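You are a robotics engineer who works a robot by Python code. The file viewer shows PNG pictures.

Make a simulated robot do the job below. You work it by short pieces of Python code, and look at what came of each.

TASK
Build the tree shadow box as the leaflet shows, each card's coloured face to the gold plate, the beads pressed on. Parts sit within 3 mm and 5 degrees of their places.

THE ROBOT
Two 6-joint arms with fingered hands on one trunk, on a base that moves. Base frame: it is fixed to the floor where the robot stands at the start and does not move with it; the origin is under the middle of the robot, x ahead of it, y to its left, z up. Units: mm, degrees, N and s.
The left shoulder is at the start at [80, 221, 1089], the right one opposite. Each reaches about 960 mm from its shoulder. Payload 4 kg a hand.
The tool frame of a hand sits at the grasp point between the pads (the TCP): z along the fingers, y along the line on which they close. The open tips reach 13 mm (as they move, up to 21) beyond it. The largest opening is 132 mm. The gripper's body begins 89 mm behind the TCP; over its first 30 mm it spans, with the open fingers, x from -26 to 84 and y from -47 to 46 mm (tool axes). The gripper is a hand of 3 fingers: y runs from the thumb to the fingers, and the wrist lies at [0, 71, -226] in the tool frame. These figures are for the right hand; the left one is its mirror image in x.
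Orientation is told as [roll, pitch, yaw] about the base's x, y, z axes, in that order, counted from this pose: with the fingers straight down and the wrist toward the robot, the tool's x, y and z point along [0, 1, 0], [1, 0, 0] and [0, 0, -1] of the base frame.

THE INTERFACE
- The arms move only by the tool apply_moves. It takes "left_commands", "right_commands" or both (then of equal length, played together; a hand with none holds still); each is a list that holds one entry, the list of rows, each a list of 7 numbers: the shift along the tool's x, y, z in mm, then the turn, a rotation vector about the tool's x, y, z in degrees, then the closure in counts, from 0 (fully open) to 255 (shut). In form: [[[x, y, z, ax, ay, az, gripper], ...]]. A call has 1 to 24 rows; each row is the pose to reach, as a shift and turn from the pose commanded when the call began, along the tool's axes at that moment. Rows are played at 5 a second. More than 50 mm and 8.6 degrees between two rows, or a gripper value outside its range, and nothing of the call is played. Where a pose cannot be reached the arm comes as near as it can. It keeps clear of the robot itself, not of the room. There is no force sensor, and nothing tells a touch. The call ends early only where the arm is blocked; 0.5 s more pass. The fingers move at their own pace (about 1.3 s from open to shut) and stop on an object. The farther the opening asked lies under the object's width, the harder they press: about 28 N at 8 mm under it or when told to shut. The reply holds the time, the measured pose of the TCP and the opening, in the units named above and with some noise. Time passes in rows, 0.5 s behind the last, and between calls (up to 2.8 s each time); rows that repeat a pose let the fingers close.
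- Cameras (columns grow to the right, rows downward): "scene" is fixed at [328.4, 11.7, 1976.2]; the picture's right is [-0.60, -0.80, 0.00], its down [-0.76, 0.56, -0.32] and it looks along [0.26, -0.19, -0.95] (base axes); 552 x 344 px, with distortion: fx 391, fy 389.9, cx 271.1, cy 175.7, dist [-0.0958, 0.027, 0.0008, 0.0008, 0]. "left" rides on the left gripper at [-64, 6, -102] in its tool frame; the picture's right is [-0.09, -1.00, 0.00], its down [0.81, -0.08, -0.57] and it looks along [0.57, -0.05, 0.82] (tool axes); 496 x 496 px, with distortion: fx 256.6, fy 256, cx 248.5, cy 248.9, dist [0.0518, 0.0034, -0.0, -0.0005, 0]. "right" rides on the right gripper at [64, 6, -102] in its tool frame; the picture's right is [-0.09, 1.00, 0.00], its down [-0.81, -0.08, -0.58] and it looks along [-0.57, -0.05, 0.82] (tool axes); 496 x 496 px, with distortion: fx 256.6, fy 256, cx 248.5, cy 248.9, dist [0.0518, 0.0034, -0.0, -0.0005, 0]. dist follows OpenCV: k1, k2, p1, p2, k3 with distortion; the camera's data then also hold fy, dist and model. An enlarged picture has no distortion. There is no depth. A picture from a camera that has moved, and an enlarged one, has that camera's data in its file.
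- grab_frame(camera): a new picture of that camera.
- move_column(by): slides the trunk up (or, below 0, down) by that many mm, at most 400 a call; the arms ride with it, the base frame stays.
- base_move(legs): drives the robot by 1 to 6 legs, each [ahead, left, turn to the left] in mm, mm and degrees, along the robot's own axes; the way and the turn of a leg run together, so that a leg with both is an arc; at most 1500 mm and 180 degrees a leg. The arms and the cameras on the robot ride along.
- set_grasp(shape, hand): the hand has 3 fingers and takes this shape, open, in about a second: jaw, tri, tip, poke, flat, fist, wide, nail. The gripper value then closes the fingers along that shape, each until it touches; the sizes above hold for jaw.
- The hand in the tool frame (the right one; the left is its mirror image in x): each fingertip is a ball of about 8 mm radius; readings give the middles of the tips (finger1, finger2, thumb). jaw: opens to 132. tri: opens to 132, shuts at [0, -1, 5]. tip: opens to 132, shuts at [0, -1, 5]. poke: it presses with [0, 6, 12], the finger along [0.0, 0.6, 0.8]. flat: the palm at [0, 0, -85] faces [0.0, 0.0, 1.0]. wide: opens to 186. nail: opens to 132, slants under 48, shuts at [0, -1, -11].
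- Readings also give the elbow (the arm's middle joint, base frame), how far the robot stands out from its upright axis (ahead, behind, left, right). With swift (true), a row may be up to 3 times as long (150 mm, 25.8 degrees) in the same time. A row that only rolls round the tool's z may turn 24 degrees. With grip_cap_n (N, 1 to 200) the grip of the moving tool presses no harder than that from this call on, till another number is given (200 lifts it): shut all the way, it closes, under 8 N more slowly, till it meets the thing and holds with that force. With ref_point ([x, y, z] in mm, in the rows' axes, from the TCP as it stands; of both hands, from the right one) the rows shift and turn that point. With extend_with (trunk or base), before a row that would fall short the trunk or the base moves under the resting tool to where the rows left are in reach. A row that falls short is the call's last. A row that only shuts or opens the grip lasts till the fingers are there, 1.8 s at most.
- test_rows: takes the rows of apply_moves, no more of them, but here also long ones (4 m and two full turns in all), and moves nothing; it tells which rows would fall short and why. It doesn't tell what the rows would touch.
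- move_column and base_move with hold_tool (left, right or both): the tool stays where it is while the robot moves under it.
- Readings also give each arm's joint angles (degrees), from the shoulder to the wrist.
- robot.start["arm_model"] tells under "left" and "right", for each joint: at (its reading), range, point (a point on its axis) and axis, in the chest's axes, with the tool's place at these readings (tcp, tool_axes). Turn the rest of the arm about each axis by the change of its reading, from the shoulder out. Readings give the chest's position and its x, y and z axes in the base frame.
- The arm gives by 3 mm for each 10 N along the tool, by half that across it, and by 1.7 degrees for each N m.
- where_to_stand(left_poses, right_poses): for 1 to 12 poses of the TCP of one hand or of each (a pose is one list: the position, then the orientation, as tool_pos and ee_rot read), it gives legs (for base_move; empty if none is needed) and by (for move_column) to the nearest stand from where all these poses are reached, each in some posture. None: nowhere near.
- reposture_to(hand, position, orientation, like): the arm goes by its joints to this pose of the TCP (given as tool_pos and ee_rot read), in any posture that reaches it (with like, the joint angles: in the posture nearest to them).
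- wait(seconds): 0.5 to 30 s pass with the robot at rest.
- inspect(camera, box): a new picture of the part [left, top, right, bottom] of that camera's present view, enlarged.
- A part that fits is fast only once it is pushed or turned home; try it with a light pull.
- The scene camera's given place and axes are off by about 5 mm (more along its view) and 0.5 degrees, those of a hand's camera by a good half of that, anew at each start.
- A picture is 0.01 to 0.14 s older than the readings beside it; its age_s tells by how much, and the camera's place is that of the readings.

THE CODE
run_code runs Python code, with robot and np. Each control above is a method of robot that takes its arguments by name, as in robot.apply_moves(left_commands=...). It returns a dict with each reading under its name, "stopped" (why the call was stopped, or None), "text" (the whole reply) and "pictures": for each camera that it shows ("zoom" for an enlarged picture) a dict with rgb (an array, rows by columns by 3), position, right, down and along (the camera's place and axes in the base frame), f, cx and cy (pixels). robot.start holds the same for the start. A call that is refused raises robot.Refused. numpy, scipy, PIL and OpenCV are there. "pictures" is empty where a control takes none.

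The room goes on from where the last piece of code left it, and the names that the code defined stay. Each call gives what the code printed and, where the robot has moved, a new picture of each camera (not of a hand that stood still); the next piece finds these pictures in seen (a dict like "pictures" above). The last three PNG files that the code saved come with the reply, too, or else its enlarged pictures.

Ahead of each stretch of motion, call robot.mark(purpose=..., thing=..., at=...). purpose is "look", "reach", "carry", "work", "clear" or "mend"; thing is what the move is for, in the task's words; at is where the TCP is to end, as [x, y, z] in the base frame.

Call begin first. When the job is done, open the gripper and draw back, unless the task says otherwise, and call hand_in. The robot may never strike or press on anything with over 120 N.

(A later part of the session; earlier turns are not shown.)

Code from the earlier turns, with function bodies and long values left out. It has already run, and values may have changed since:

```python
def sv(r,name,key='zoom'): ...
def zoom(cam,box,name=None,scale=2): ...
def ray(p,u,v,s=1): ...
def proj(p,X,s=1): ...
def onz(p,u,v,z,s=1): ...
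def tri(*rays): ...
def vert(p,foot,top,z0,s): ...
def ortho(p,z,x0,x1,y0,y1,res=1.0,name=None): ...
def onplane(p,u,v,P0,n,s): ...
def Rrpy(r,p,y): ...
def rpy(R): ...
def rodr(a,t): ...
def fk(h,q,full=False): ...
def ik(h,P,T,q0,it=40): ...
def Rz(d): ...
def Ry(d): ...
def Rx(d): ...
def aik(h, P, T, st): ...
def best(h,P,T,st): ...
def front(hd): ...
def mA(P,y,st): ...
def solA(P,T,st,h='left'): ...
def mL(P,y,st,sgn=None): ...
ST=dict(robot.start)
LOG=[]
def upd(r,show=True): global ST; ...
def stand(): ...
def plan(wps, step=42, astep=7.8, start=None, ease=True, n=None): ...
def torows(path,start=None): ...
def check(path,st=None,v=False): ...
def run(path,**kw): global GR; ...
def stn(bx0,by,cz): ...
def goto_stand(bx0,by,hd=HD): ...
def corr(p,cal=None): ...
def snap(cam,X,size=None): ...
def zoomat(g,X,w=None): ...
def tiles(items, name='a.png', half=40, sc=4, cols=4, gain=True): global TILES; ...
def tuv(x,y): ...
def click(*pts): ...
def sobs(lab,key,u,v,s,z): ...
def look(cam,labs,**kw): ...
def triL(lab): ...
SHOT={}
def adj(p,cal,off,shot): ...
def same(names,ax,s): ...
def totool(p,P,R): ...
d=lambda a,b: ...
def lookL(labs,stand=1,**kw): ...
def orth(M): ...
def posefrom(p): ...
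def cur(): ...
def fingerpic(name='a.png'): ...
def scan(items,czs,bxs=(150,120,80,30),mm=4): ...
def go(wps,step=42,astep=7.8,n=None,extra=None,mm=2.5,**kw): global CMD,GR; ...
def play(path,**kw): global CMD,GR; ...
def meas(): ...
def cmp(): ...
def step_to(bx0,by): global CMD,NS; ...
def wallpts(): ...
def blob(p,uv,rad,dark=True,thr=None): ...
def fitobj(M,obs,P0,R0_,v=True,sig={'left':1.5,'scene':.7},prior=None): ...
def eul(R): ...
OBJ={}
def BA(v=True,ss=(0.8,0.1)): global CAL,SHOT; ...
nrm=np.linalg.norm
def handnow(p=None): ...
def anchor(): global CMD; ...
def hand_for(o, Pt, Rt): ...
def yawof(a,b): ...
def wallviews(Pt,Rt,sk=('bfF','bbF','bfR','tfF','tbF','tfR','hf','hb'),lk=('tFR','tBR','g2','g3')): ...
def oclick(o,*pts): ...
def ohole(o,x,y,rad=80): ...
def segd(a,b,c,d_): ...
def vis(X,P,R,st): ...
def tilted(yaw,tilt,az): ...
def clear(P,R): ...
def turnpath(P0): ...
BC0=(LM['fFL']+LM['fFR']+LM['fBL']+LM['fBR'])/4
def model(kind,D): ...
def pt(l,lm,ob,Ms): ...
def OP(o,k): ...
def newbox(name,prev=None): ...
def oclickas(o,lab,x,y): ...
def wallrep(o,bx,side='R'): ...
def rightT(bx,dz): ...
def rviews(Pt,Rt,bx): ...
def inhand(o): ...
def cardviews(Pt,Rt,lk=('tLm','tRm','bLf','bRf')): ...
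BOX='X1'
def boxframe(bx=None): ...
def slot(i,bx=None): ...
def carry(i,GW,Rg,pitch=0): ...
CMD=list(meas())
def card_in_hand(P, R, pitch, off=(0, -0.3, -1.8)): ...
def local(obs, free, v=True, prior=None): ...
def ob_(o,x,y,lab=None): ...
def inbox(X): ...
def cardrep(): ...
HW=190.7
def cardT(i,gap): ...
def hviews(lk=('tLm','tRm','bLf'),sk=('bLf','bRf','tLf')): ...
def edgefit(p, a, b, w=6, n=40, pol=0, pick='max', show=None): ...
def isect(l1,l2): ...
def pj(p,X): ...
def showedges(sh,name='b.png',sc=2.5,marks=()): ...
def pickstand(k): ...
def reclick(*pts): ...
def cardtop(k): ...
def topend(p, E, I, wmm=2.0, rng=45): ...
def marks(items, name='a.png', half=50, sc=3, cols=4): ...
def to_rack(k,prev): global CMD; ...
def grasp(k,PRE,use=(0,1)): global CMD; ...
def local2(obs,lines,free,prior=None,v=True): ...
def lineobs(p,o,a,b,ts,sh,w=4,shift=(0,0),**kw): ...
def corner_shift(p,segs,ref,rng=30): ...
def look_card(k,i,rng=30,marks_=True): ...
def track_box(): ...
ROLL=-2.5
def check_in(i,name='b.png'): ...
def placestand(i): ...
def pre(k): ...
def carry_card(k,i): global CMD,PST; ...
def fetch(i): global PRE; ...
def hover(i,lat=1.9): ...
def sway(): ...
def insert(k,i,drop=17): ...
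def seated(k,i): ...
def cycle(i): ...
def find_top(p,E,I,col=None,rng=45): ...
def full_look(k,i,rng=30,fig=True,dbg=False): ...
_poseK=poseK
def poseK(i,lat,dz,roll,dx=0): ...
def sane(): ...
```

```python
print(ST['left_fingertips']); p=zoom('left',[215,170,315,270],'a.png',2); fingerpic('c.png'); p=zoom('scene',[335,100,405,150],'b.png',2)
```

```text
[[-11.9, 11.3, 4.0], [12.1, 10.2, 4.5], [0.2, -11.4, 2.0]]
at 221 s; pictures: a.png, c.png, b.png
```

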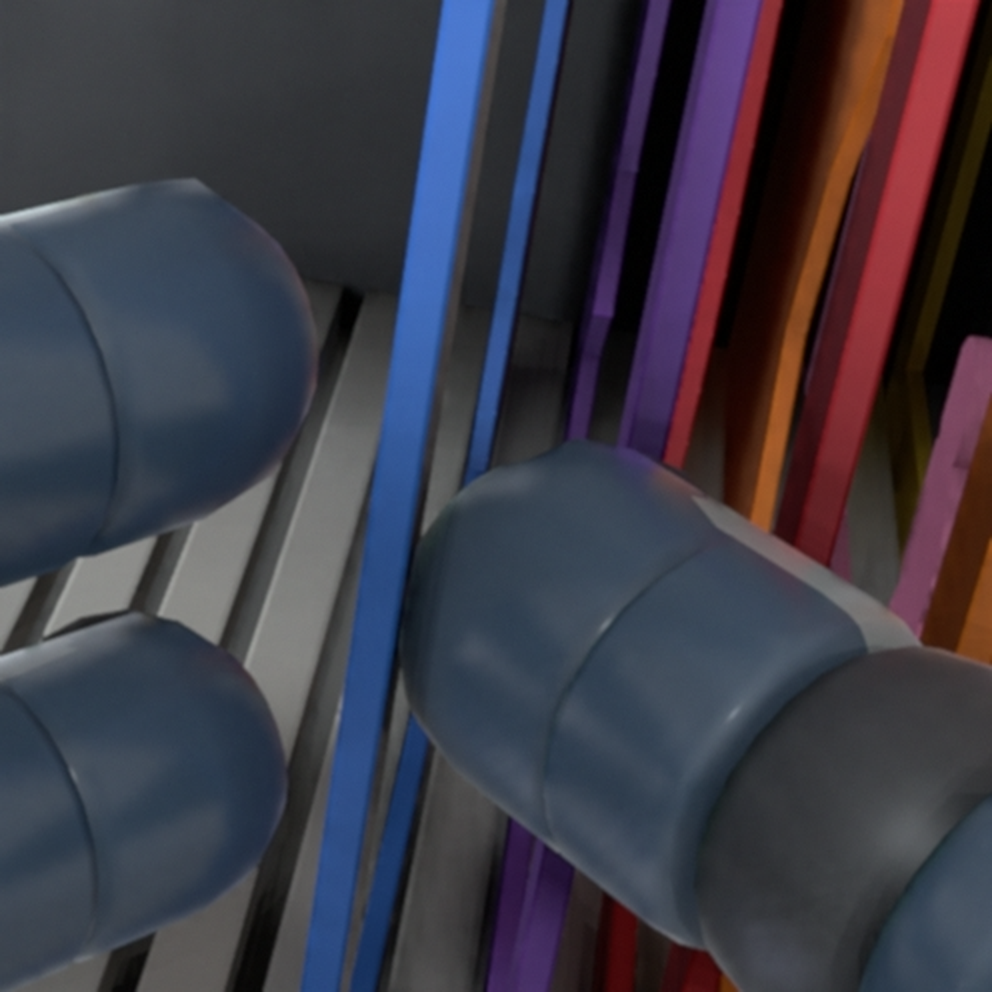

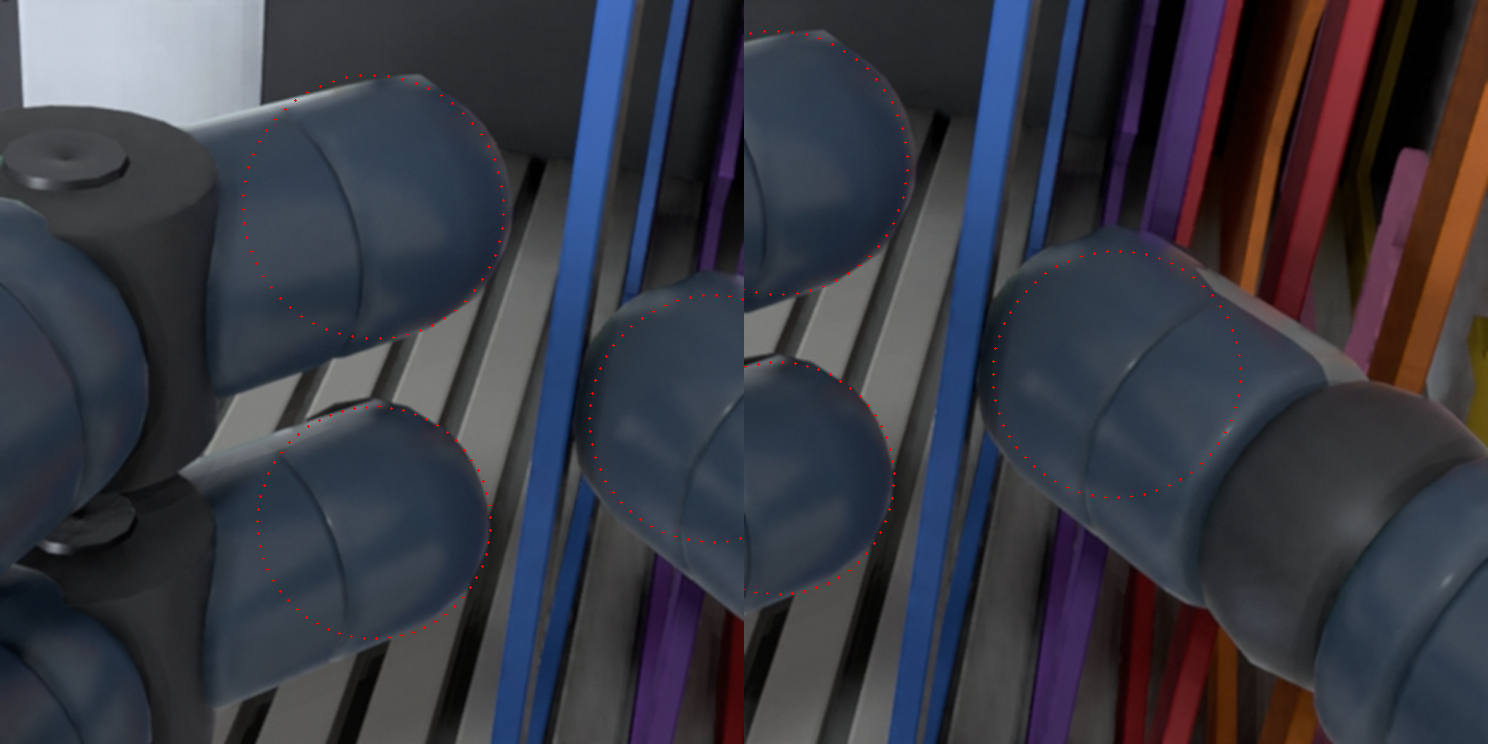

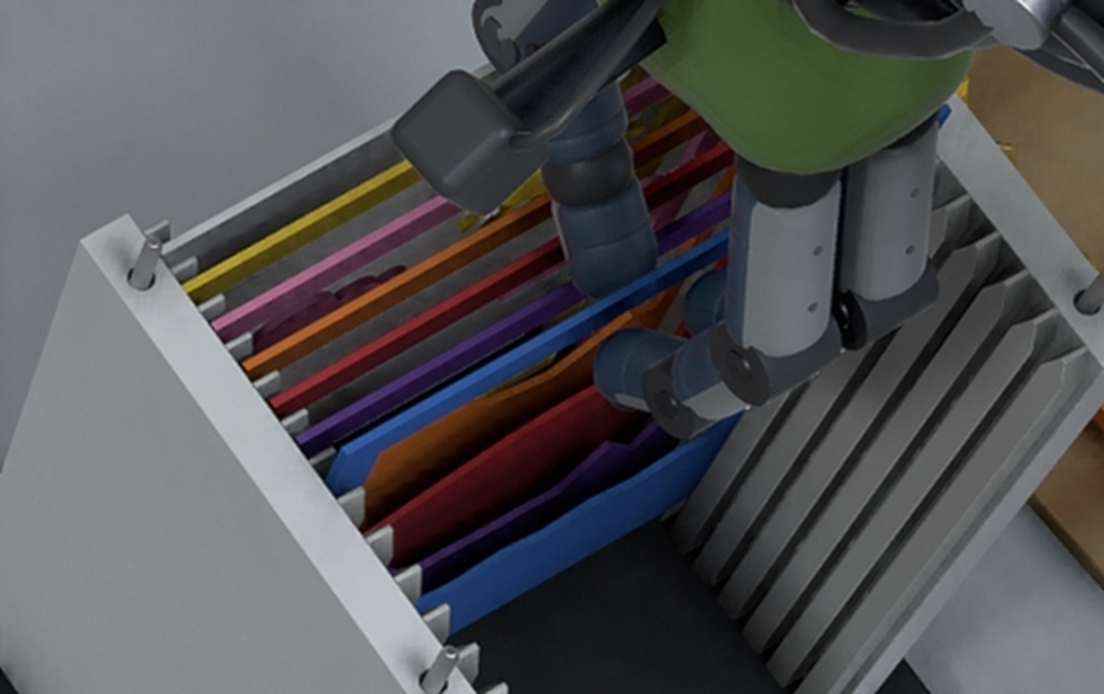

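```python
robot.mark(purpose='clear',thing='blue card',at=[541,-511,1004])
eb=Rz(boxframe()[1])[:,0]; ROP=221
play([(CMD[0]+2*eb+[0,0,1],CMD[1],ROP)]*2); cmp(); print(ST['left_fingertips'])
print(seated('blue',6))
```

```text
t 221.8 stop None P [539.9, -511.5, 1006.3] R [-0.8, -8.1, 175.6] op 18.7 q [19.3, 11.4, 0.0, 94.8, 9.5, -75.7, 161.0] base [-34.4, -836.8, -5.0] chest [-33.0, -835.5, 1540.9]
cmd [ 541.1 -511.3 1004. ] [-0.62, -8.5, 175.45] cam [ 540.4 -510.4 1004.4] [-0.84, -8.24, 175.69] read [539.9, -511.5, 1006.3] [-0.8, -8.1, 175.6]
[[-12.7, 17.1, 4.5], [11.4, 15.6, 5.5], [-0.2, -16.8, 3.3]]
seated blue [[-2.15, 75.3, 190.0], [-4.15, -76.93, 190.0]] width 152.2
True
at 222 s; pictures: scene, left, b.png
```

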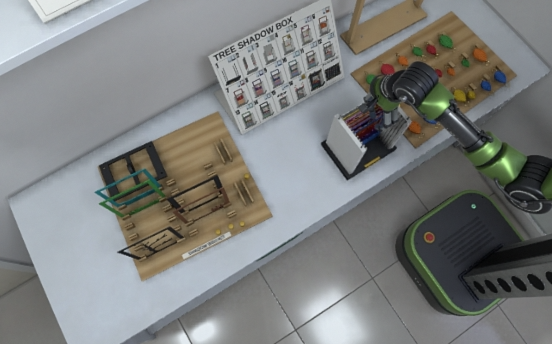

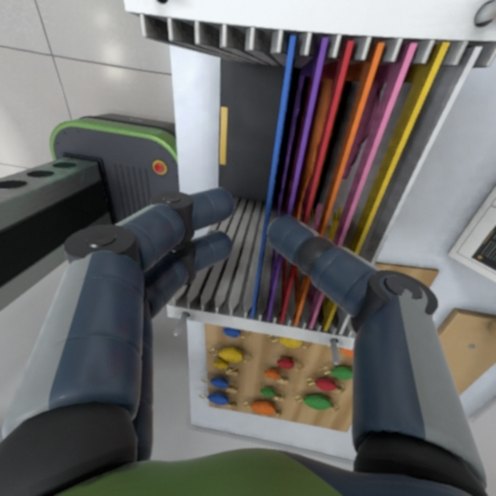

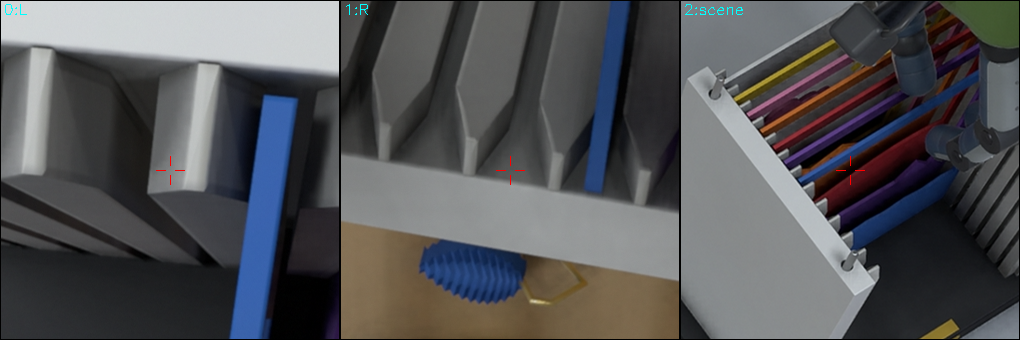

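```python
it=look('scene',[(k,OP(BOX,k)) for k in('g1','g2','tFL','tBL','tFR')]+[(k,OP('WL',k)) for k in('bfF','bbF')])+lookL([('thumb',cur()[0]+cur()[1]@np.array([0,-17,8]))])
tiles(it,half=45,sc=4,cols=4)
```

```text
at 222 s; pictures: a.png
```

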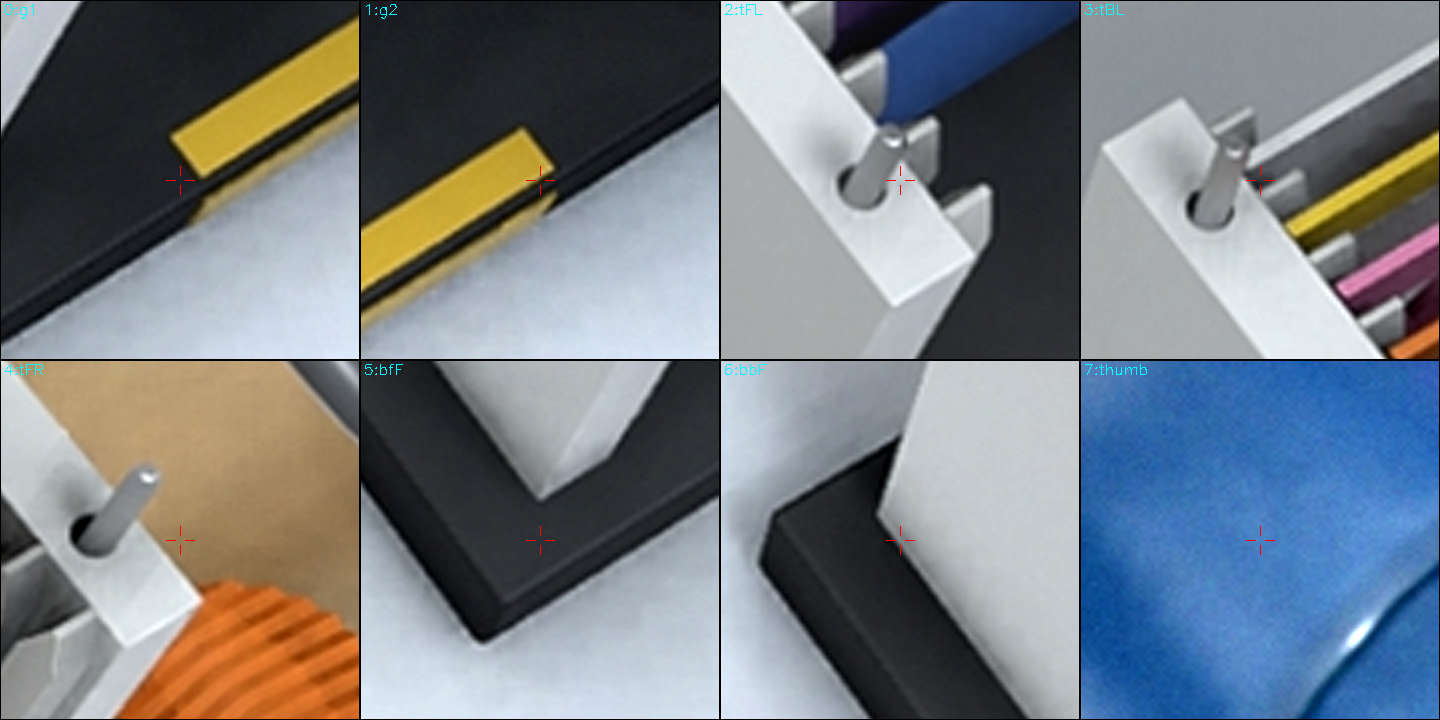

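```python
O=[ob_(BOX,169,137),ob_(BOX,523,127),ob_(BOX,892,138),ob_(BOX,1234,148),ob_(BOX,147,477)]
sav=dict(OBJ[BOX]); local2(O,[],[BOX],prior={BOX:[20,20,1,2,2,5]}); print((OBJ[BOX]['P']-BC0).round(1),eul(OBJ[BOX]['R'])); 
OBJ[BOX]=sav; local2(O,[],[BOX],prior={BOX:[20,20,.02,.005,.005,5]}); print((OBJ[BOX]['P']-BC0).round(1),eul(OBJ[BOX]['R']))
robot.mark(purpose='clear',thing='blue card',at=[541,-511,1024])
go([(CMD[0]+[0,0,20],CMD[1],ROP)],step=12)
it=look('scene',[(k,OP(BOX,k)) for k in('g1','g2','tFL','tBL','tFR','tBR')])+lookL([(k,OP(BOX,k)) for k in('tFR','tBR')])
tiles(it,half=35,sc=4,cols=4)
```

```text
cost 2.1 n 5 0 [] {}
[ 6.8 -0.6 -0.2] [0.01, 0.03, 1.35]
cost 2.1 n 5 0 [] {}
[ 6.8 -0.6  0. ] [-0.0, -0.0, 1.35]
t 222.9 stop None P [539.6, -511.9, 1024.1] R [-0.9, -8.1, 175.7] op 17.8 q [19.4, 11.9, 0.0, 97.3, 9.4, -78.7, 161.4] base [-34.3, -836.8, -5.1] chest [-30.8, -836.6, 1542.5]
at 223 s; pictures: scene, left, a.png
```

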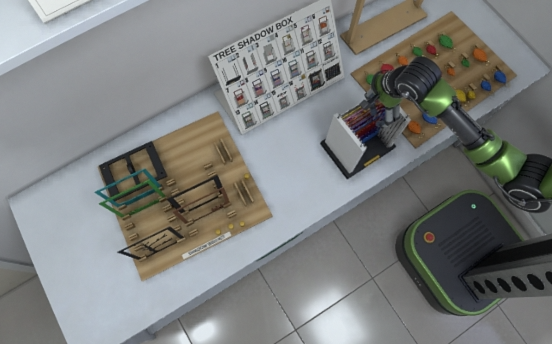

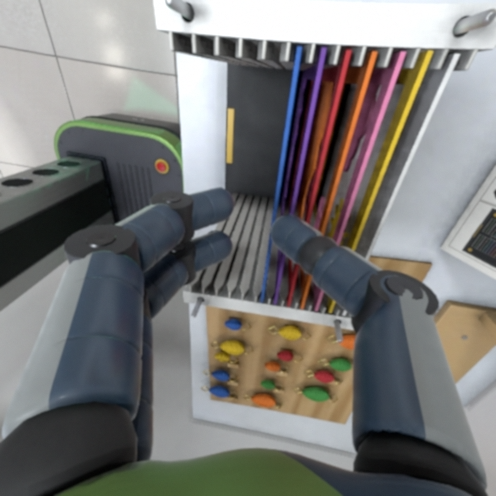

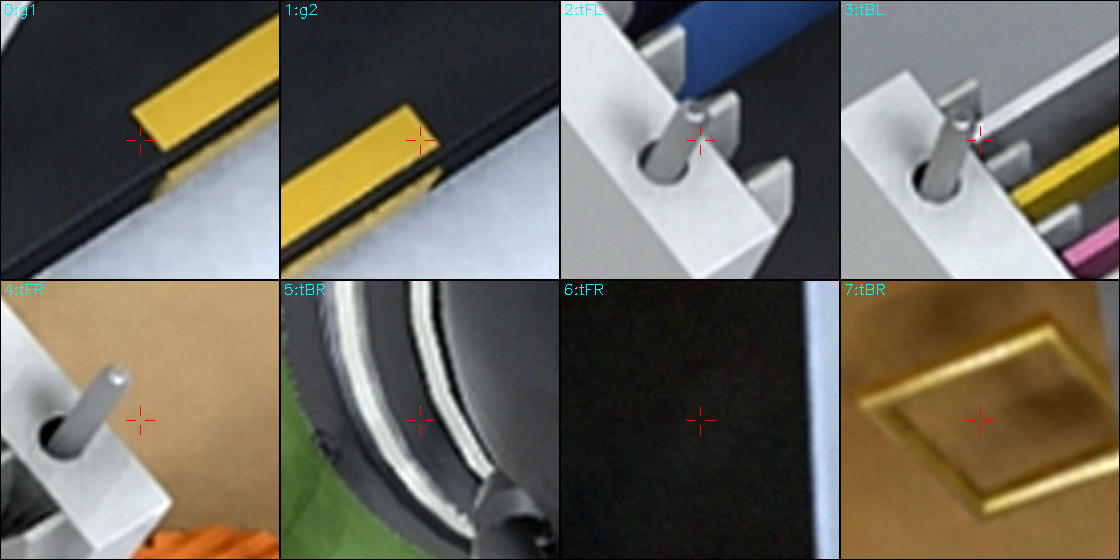

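```python
O=[ob_(BOX,132,111),ob_(BOX,407,104),ob_(BOX,696,111),ob_(BOX,961,121),ob_(BOX,118,378)]
local2(O,[],[BOX],prior={BOX:[20,20,.02,.005,.005,5]}); print((OBJ[BOX]['P']-BC0).round(1),eul(OBJ[BOX]['R']),ST['left_fingertips'])
r=upd(robot.wait(seconds=1.0))
it=look('scene',[(k,OP(BOX,k)) for k in('g1','g2','tFL','tBL','tFR')])
tiles(it,half=35,sc=4,cols=5); zoom('scene',[315,100,410,185],'b.png',2.5);
```

```text
cost 1.5 n 5 0 [] {}
[11.2 -1.5  0. ] [-0.0, -0.0, 2.32] [[-12.7, 17.1, 4.5], [11.4, 15.6, 5.5], [-0.2, -19.1, 3.6]]
t 223.9 stop None P [539.8, -511.7, 1024.1] R [-0.8, -8.3, 175.5] op 17.9 q [19.4, 11.9, 0.0, 97.4, 9.4, -78.7, 161.4] base [-34.4, -836.8, -5.1] chest [-30.3, -836.5, 1542.5]
at 224 s; pictures: scene, a.png, b.png
```

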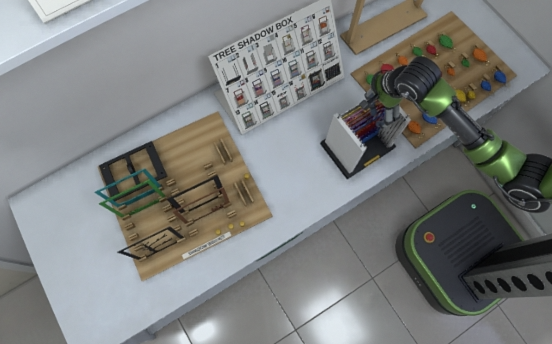

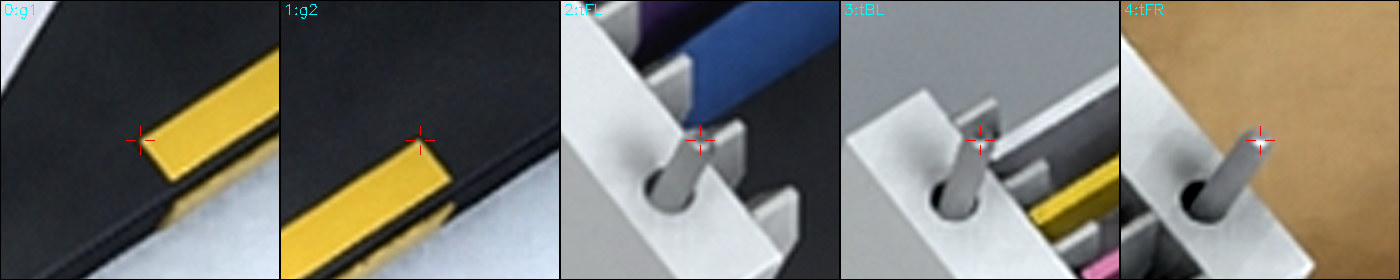

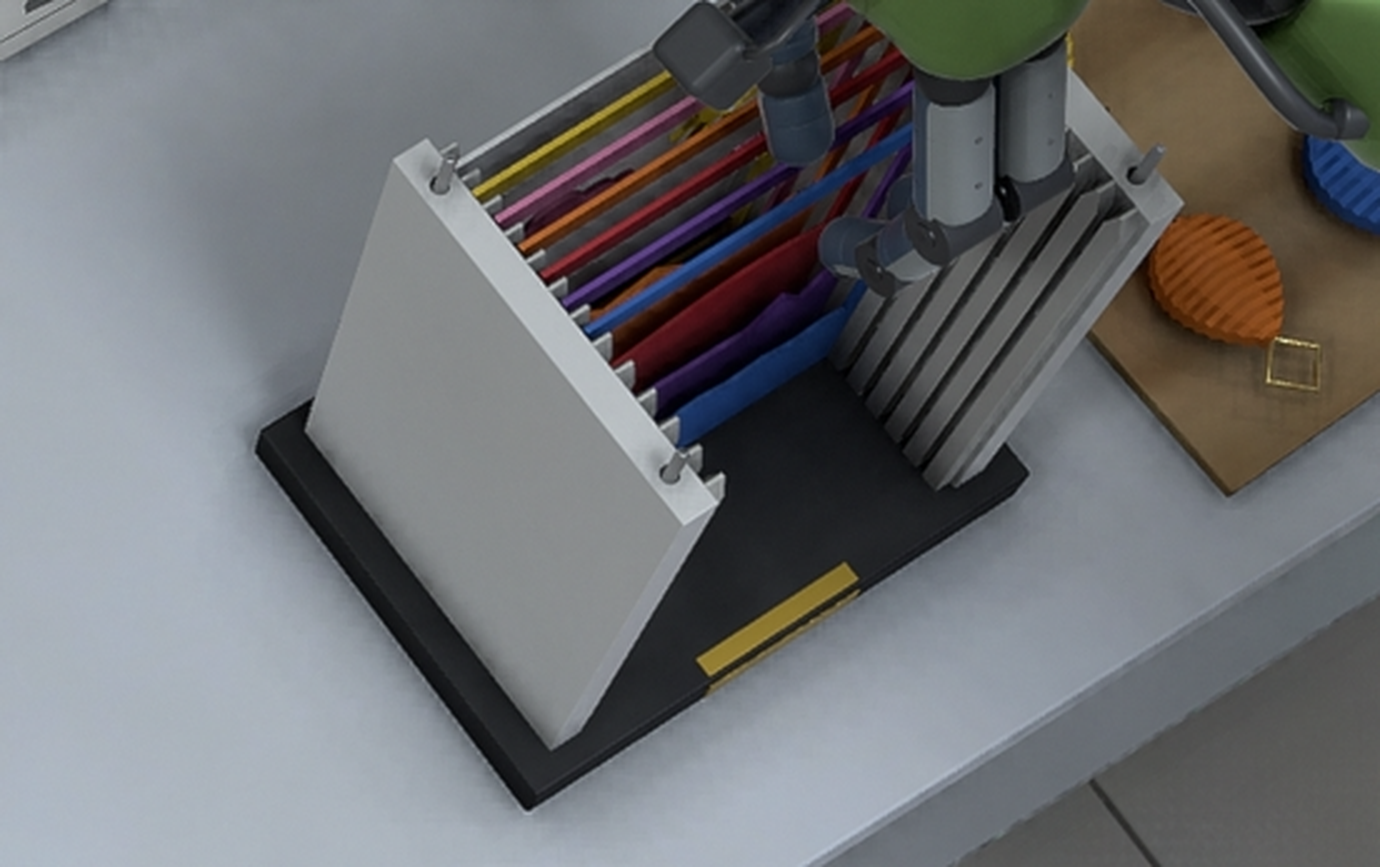

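```python
ROP=225
def insert(k,i,drop=21.5):
    anchor(); K=dict(OBJ['K']); s,y=slot(i); robot.mark(purpose='work',thing=k+' card',at=[float(s[0]),float(s[1]),1007])
    end=drop-HW; Ph,Rh=handnow(); zin=-(Rh.T@(K['P']-Ph))[2]; end+=zin-2.2
    seq=[(1.9,.5,1),(1.9,-2.6,1),(.9,-3.4,1),(.3,-4.2,1),(.35,-8,1),(.6,-13,.75),(.75,-21,.35),(.7,-34,0),(.7,-56,0),(.7,-84,0),(.7,-113,0),(.7,-139,0),(.7,end+12,0),(.7,end+3.5,0),(.7,end,0)]
    if nrm((hand_for(K,*poseK(i,1.9,3,ROLL))[0]-CMD[0])[:2])>1.8: seq=[(1.9,3,1)]+seq
    path=[(*hand_for(K,*poseK(i,l_,z_,ROLL*f_)),255) for l_,z_,f_ in seq]; assert check(path)>1.5
    path.append((path[-1][0],path[-1][1],ROP))
    play(path); cmp(); print(ST['left_fingertips'])
def placestand(i):
    s,y=slot(i); c=[]
    for by in range(-820,-950,-10):
        for bx in (130,110,90,70,50,30,10,-10,-30):
            m_=min(solA([s[0],s[1],1209],Rrpy(0,-10.5,y+181),stn(bx+dx,by+dy,1541))[0] for dx,dy in((0,0),(15,18),(-15,18),(15,-18)))
            if m_>4.3: c.append((np.hypot(bx-140,by+480),bx,by))
    return min(c)[1:] if c else None
PS={i:placestand(i) for i in range(7,12)}; print(PS); print(seated('blue',6))
fetch(7)
```

```text
{7: (50, -870), 8: (30, -870), 9: (30, -860), 10: (10, -860), 11: (10, -860)}
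seated blue [[-4.77, 74.54, 190.0], [-4.67, -76.52, 190.0]] width 151.1
True
t 225.8 stop None P [675.0, -423.5, 1036.0] R [-0.3, -7.0, 170.5] op 11.1 q [24.9, 37.1, 0.0, 60.2, 16.6, -68.5, 148.3] base [-34.4, -836.8, -5.1] chest [-29.8, -836.0, 1541.1]
t 229.3 stop None P [824.0, 164.3, 1036.4] R [-0.1, -7.0, 170.7] op 11.1 q [24.8, 37.0, 0.0, 60.6, 16.4, -68.5, 148.5] base [114.2, -252.8, -4.8] chest [120.9, -247.3, 1540.6]
t 230.6 stop None P [828.5, 149.1, 999.6] R [-0.2, -7.0, 170.2] op 11.1 q [23.6, 37.7, 0.0, 53.1, 16.9, -61.9, 147.1] base [114.3, -256.4, -4.7] chest [119.0, -252.3, 1541.8]
tealL seen minus expected (back,left) [-0.1 -1.5]
tealR seen minus expected (back,left) [-0.4 -2.8]
t 233.2 stop None P [827.8, 150.9, 972.9] R [0.0, -6.8, 170.2] op 0.2 q [23.9, 38.5, 0.0, 47.2, 18.4, -57.1, 145.0] base [114.3, -256.4, -4.7] chest [119.1, -252.3, 1541.8]
[[-12.0, 5.3, 3.5], [11.8, 6.2, 5.1], [-0.3, -5.9, 1.5]]
t 236.1 stop None P [674.1, 103.2, 1212.3] R [0.0, -9.5, 176.4] op 0.7 q [23.5, 24.8, 0.0, 113.7, 11.8, -109.3, 164.5] base [114.3, -256.4, -4.7] chest [118.7, -252.4, 1541.8]
t 239.9 stop None P [535.4, -518.5, 1211.1] R [0.2, -9.5, 176.8] op 0.7 q [23.4, 24.8, 0.0, 113.8, 11.8, -109.4, 164.5] base [-18.4, -877.6, -4.5] chest [-14.5, -875.9, 1542.1]
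box moved [0.11, 0.01, 0.0] total [11.3, -1.5, 0.0] -3.48
no edge WL tfF tbF 0.46
cost 1.7 n 2 6 [] {90: [-0.3, -0.4, -0.2, -0.0, -0.0, -0.0]}
card {'tLm': [-20.33, 69.33, 415.54], 'tRm': [-18.58, -80.51, 416.42], 'bLm': [-21.44, 68.19, 225.54], 'bRm': [-19.68, -81.65, 226.43]} [-0.34, 0.34, 0.67]
in hand [-0.15, 1.28, -4.46] [-0.34, -9.33, 0.42]
left face [0.6, 75.65, 190.55]
t 241.4 stop None P [541.9, -505.7, 1182.7] R [2.2, -9.1, 175.9] op 0.7 q [26.0, 23.4, 0.0, 109.7, 15.0, -104.7, 162.8] base [-18.5, -877.8, -4.5] chest [-16.6, -879.0, 1540.5]
cmd [ 540.7 -506.1 1180.5] [2.26, -9.31, 175.73] cam [ 542.5 -505.6 1182.7] [2.38, -9.15, 176.05] read [541.9, -505.7, 1182.7] [2.2, -9.1, 175.9]
box moved [0.0, 0.0, 0.0] total [11.3, -1.5, 0.0] -3.48
cost 5.6 n 2 7 [(('WL', 'tfF', 'tbF'), 'l', [-2.5, 2.6])] {91: [-0.7, 0.4, -0.1, 0.0, 0.0, -0.1]}
card {'tLm': [-14.14, 82.64, 386.31], 'tRm': [-13.76, -67.11, 392.15], 'bLm': [-14.99, 75.24, 196.46], 'bRm': [-14.61, -74.5, 202.29]} [-2.23, 0.26, 0.14]
in hand [-0.06, 1.15, -4.9] [0.06, -8.93, 0.3]
left face [0.79, 75.68, 190.54]
sane True
at 241 s; pictures: scene, right, left, b.png, c.png, a.png
```

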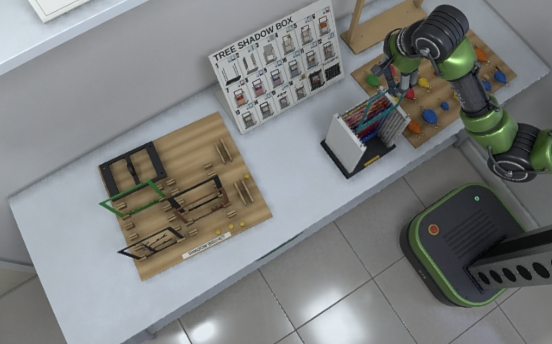

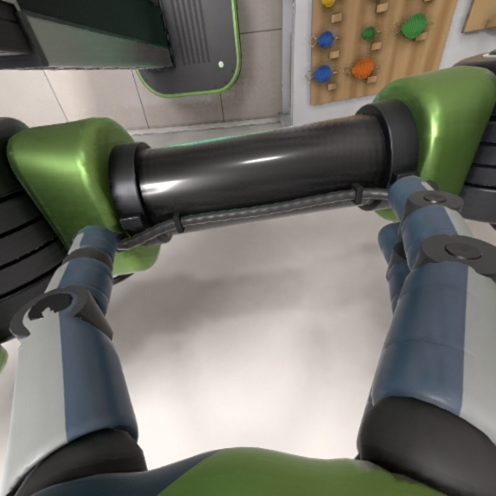

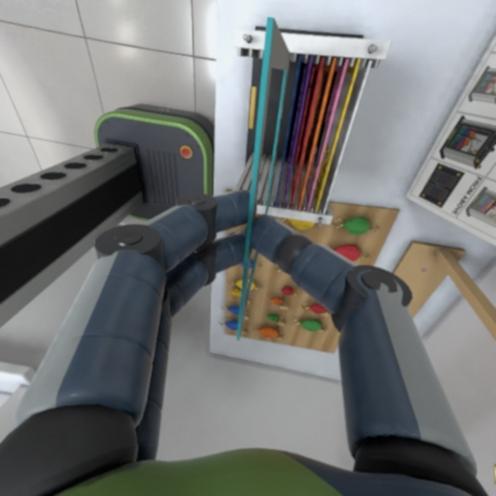

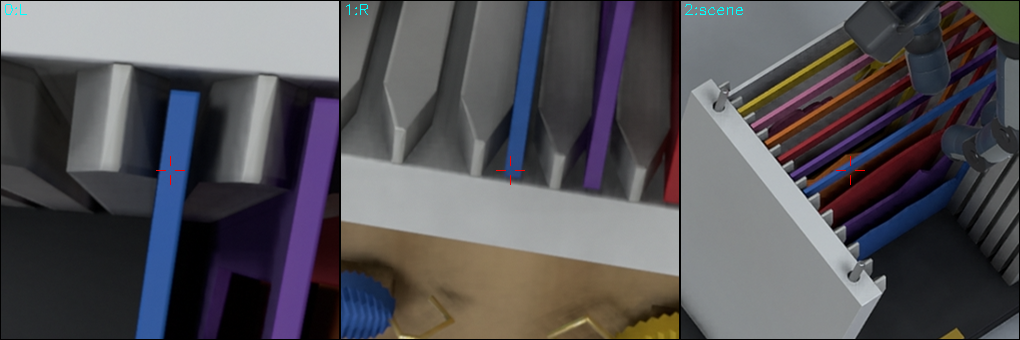

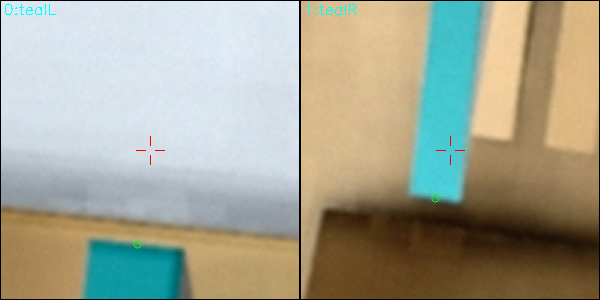

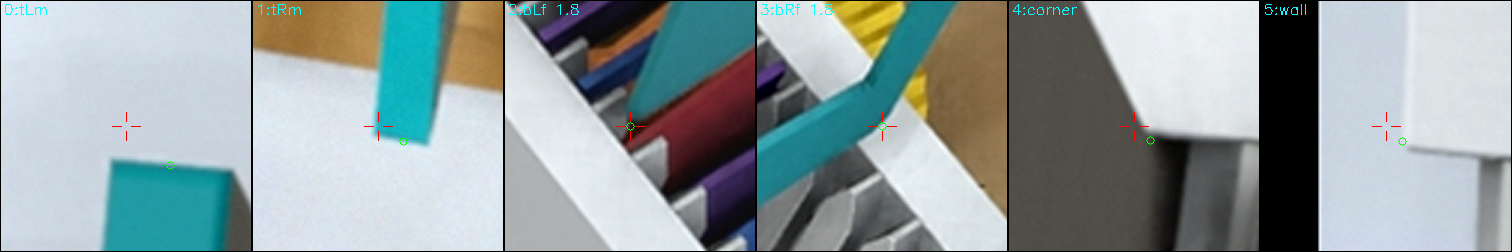

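```python
cycle(7)
```

```text
t 245.7 stop None P [538.3, -513.3, 1007.5] R [-0.2, -8.9, 175.9] op 15.0 q [24.2, 11.6, 0.0, 95.0, 12.2, -77.8, 156.5] base [-18.5, -877.7, -4.5] chest [-17.0, -879.3, 1540.5]
cmd [ 540.1 -512.9 1007.5] [0.11, -8.93, 176.2] cam [ 538.7 -513.2 1006.1] [-0.12, -8.92, 176.11] read [538.3, -513.3, 1007.5] [-0.2, -8.9, 175.9]
[[-12.0, 16.9, 4.6], [11.9, 14.9, 5.2], [-0.3, -16.3, 4.1]]
seated teal [[-14.72, 74.31, 190.0], [-14.54, -76.53, 190.0]] width 150.8
t 248.7 stop None P [547.2, -249.9, 1037.6] R [0.0, -7.3, 170.0] op 11.3 q [49.0, 36.8, 0.0, 60.8, 26.7, -78.4, 124.4] base [-18.5, -877.7, -4.5] chest [-15.6, -876.1, 1542.0]
t 251.7 stop None P [655.1, 2.3, 1038.4] R [-0.4, -7.2, 169.9] op 11.3 q [49.0, 36.5, 0.0, 61.4, 26.7, -78.4, 124.4] base [85.2, -624.3, -4.4] chest [90.9, -625.3, 1541.8]
t 253.0 stop None P [654.4, 10.2, 999.4] R [-0.3, -7.2, 169.9] op 11.3 q [49.5, 37.7, 0.0, 53.0, 27.8, -72.3, 120.5] base [85.2, -624.2, -4.4] chest [91.1, -622.6, 1541.5]
brownL seen minus expected (back,left) [ 0.3 -0.2]
brownR seen minus expected (back,left) [ 0.5 -0.8]
t 255.4 stop None P [655.4, 7.4, 972.7] R [0.0, -6.9, 170.4] op 0.1 q [49.4, 38.5, 0.0, 47.0, 28.9, -67.5, 118.5] base [85.2, -624.2, -4.4] chest [91.2, -622.4, 1541.5]
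[[-11.9, 7.2, 4.8], [11.6, 6.3, 4.2], [-0.2, -5.7, 3.5]]
t 259.1 stop None P [653.1, -268.0, 1210.0] R [0.2, -9.4, 176.4] op 0.1 q [22.9, 25.9, 0.0, 111.5, 11.8, -108.2, 164.6] base [85.2, -624.2, -4.4] chest [90.8, -624.1, 1540.6]
t 262.0 stop None P [530.3, -518.5, 1210.1] R [0.2, -9.4, 176.5] op 0.1 q [22.9, 25.9, 0.0, 111.4, 11.6, -108.2, 164.8] base [-42.1, -874.6, -4.8] chest [-34.8, -874.0, 1540.2]
box moved [0.0, 0.0, 0.0] total [11.3, -1.5, 0.0] -3.48
no edge K bRf tRf 0.42
cost 1.2 n 2 6 [] {98: [0.7, 0.0, -0.4, 0.0, -0.1, -0.0]}
card {'tLm': [-25.94, 68.9, 414.98], 'tRm': [-25.32, -80.94, 416.92], 'bLm': [-28.56, 66.43, 225.01], 'bRm': [-27.95, -83.41, 226.95]} [-0.74, 0.8, 0.23]
in hand [-0.93, 1.53, -5.71] [-0.45, -8.73, 0.01]
left face [0.58, 75.63, 190.55]
t 263.4 stop None P [531.1, -506.1, 1181.1] R [2.0, -8.7, 176.1] op 0.1 q [25.6, 24.0, 0.0, 108.4, 14.4, -103.5, 163.2] base [-42.1, -874.6, -4.9] chest [-34.7, -874.3, 1541.8]
cmd [ 530.8 -506.3 1179.3] [2.07, -8.72, 176.19] cam [ 530.3 -504.9 1180.5] [2.09, -8.88, 176.26] read [531.1, -506.1, 1181.1] [2.0, -8.7, 176.1]
box moved [0.0, 0.0, 0.0] total [11.3, -1.5, 0.0] -3.48
no edge WL tfF tbF 0.5
cost 1.5 n 2 6 [] {99: [0.6, -0.3, -0.5, -0.0, -0.1, 0.0]}
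card {'tLm': [-25.0, 82.83, 383.95], 'tRm': [-24.74, -66.87, 390.76], 'bLm': [-25.33, 74.2, 194.15], 'bRm': [-25.07, -75.5, 200.95]} [-2.6, 0.1, 0.09]
in hand [-0.95, 1.53, -5.63] [-0.52, -8.73, 0.02]
left face [0.52, 75.65, 190.55]
sane True
at 263 s; pictures: scene, right, left, b.png, c.png, a.png
```

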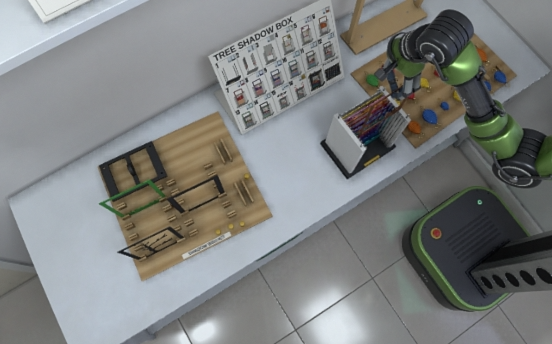

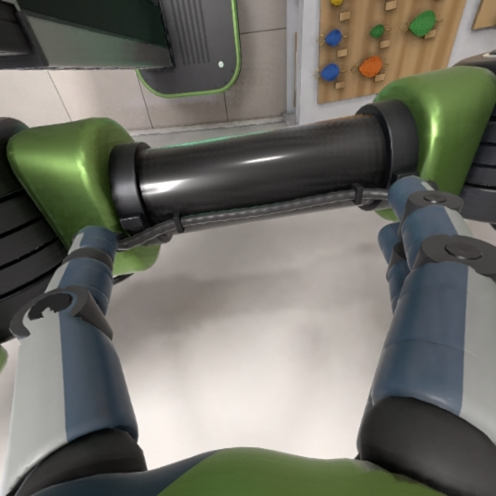

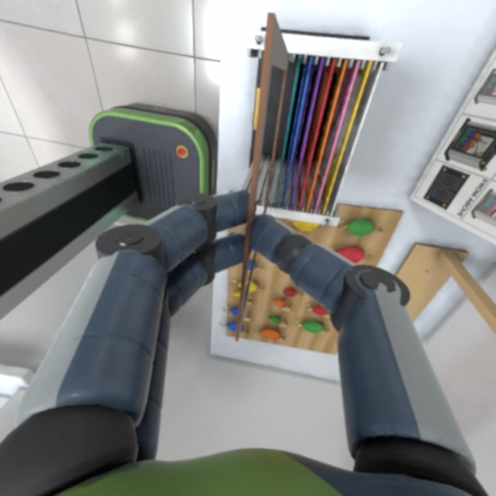

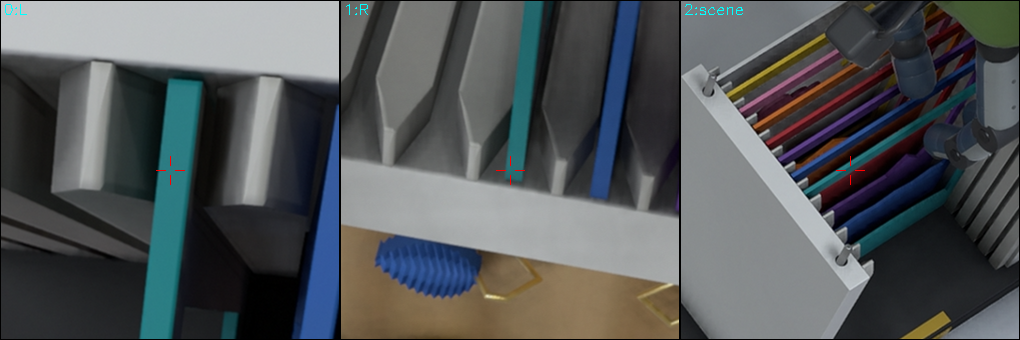

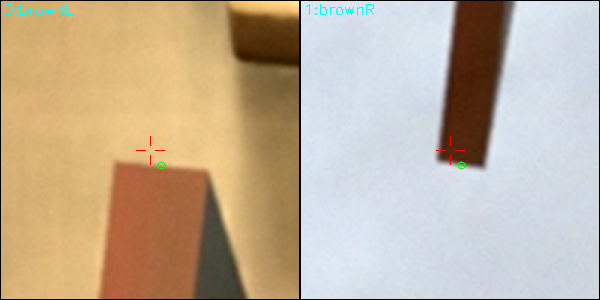

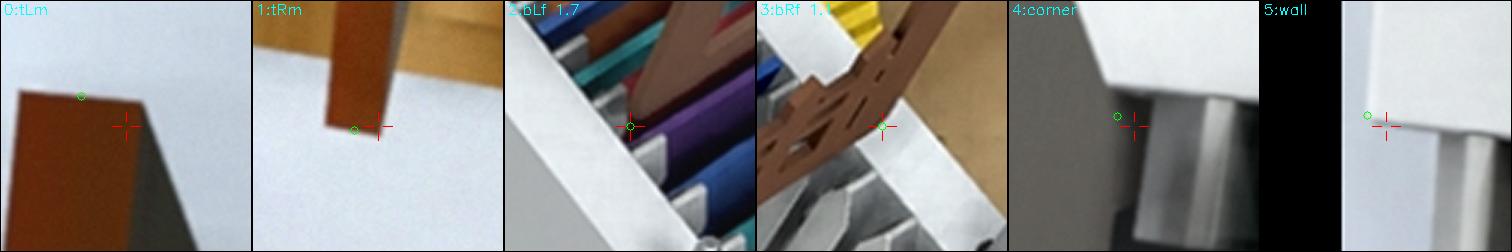

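```python
cycle(8)
```

```text
t 267.5 stop None P [532.4, -514.4, 1008.6] R [-0.6, -8.5, 176.2] op 15.9 q [23.4, 12.6, 0.0, 93.8, 11.4, -76.8, 157.5] base [-42.1, -874.6, -4.9] chest [-35.1, -874.5, 1541.8]
cmd [ 530.4 -513.2 1007.5] [-0.53, -8.73, 176.58] cam [ 530.5 -514.9 1007. ] [-0.56, -8.63, 176.21] read [532.4, -514.4, 1008.6] [-0.6, -8.5, 176.2]
[[-12.5, 15.3, 4.1], [12.9, 14.4, 4.3], [-0.1, -16.3, 3.3]]
seated brown [[-24.64, 74.45, 190.0], [-24.01, -77.22, 190.0]] width 151.7
t 270.0 stop None P [507.2, -221.9, 1037.6] R [-0.2, -7.0, 169.9] op 10.6 q [52.5, 37.4, 0.0, 59.8, 28.0, -79.3, 121.1] base [-42.1, -874.6, -4.9] chest [-35.7, -875.7, 1540.9]
t 273.4 stop None P [652.2, 193.5, 1036.0] R [0.0, -7.1, 169.9] op 10.6 q [52.5, 37.5, 0.0, 59.6, 28.0, -79.2, 121.1] base [103.0, -462.3, -4.7] chest [108.6, -458.1, 1541.6]
t 274.6 stop None P [649.5, 179.2, 1000.1] R [-0.1, -7.1, 169.9] op 10.6 q [51.8, 35.7, 0.0, 56.6, 28.3, -74.7, 119.3] base [103.0, -462.3, -4.7] chest [108.3, -461.5, 1541.8]
treeL seen minus expected (back,left) [ 1.  -0.5]
treeR seen minus expected (back,left) [ 1.3 -0.3]
t 276.8 stop None P [652.2, 181.6, 974.0] R [-0.1, -7.1, 170.3] op 0.7 q [51.8, 37.0, 0.0, 50.0, 29.0, -70.0, 117.2] base [103.0, -462.3, -4.7] chest [107.2, -460.7, 1541.5]
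[[-12.4, 7.4, 3.1], [11.3, 5.9, 4.7], [0.0, -5.6, 2.2]]
t 280.1 stop None P [662.4, -113.7, 1208.6] R [-0.3, -9.3, 176.8] op 1.0 q [22.3, 24.3, 0.0, 114.0, 11.0, -108.7, 165.1] base [103.0, -462.3, -4.7] chest [107.6, -461.6, 1541.8]
t 283.3 stop None P [521.2, -511.9, 1209.6] R [-0.2, -9.3, 176.8] op 1.0 q [22.4, 24.3, 0.0, 114.0, 11.1, -108.8, 165.2] base [-38.0, -861.8, -4.6] chest [-33.6, -861.7, 1540.7]
box moved [0.0, 0.0, 0.0] total [11.3, -1.5, 0.0] -3.48
no edge WL tfF tbF 0.54
cost 7.9 n 2 6 [] {106: [-1.3, 2.7, -0.1, 0.0, 0.1, 0.0]}
card {'tLm': [-38.11, 76.58, 409.38], 'tRm': [-35.36, -73.24, 410.84], 'bLm': [-37.54, 74.74, 219.39], 'bRm': [-34.8, -75.08, 220.85]} [-0.56, -0.16, 1.05]
in hand [0.73, 0.36, 1.21] [-0.81, -9.66, 0.65]
left face [0.91, 75.65, 190.54]
check the fit
at 283 s; pictures: scene, right, left, b.png, c.png, a.png
```

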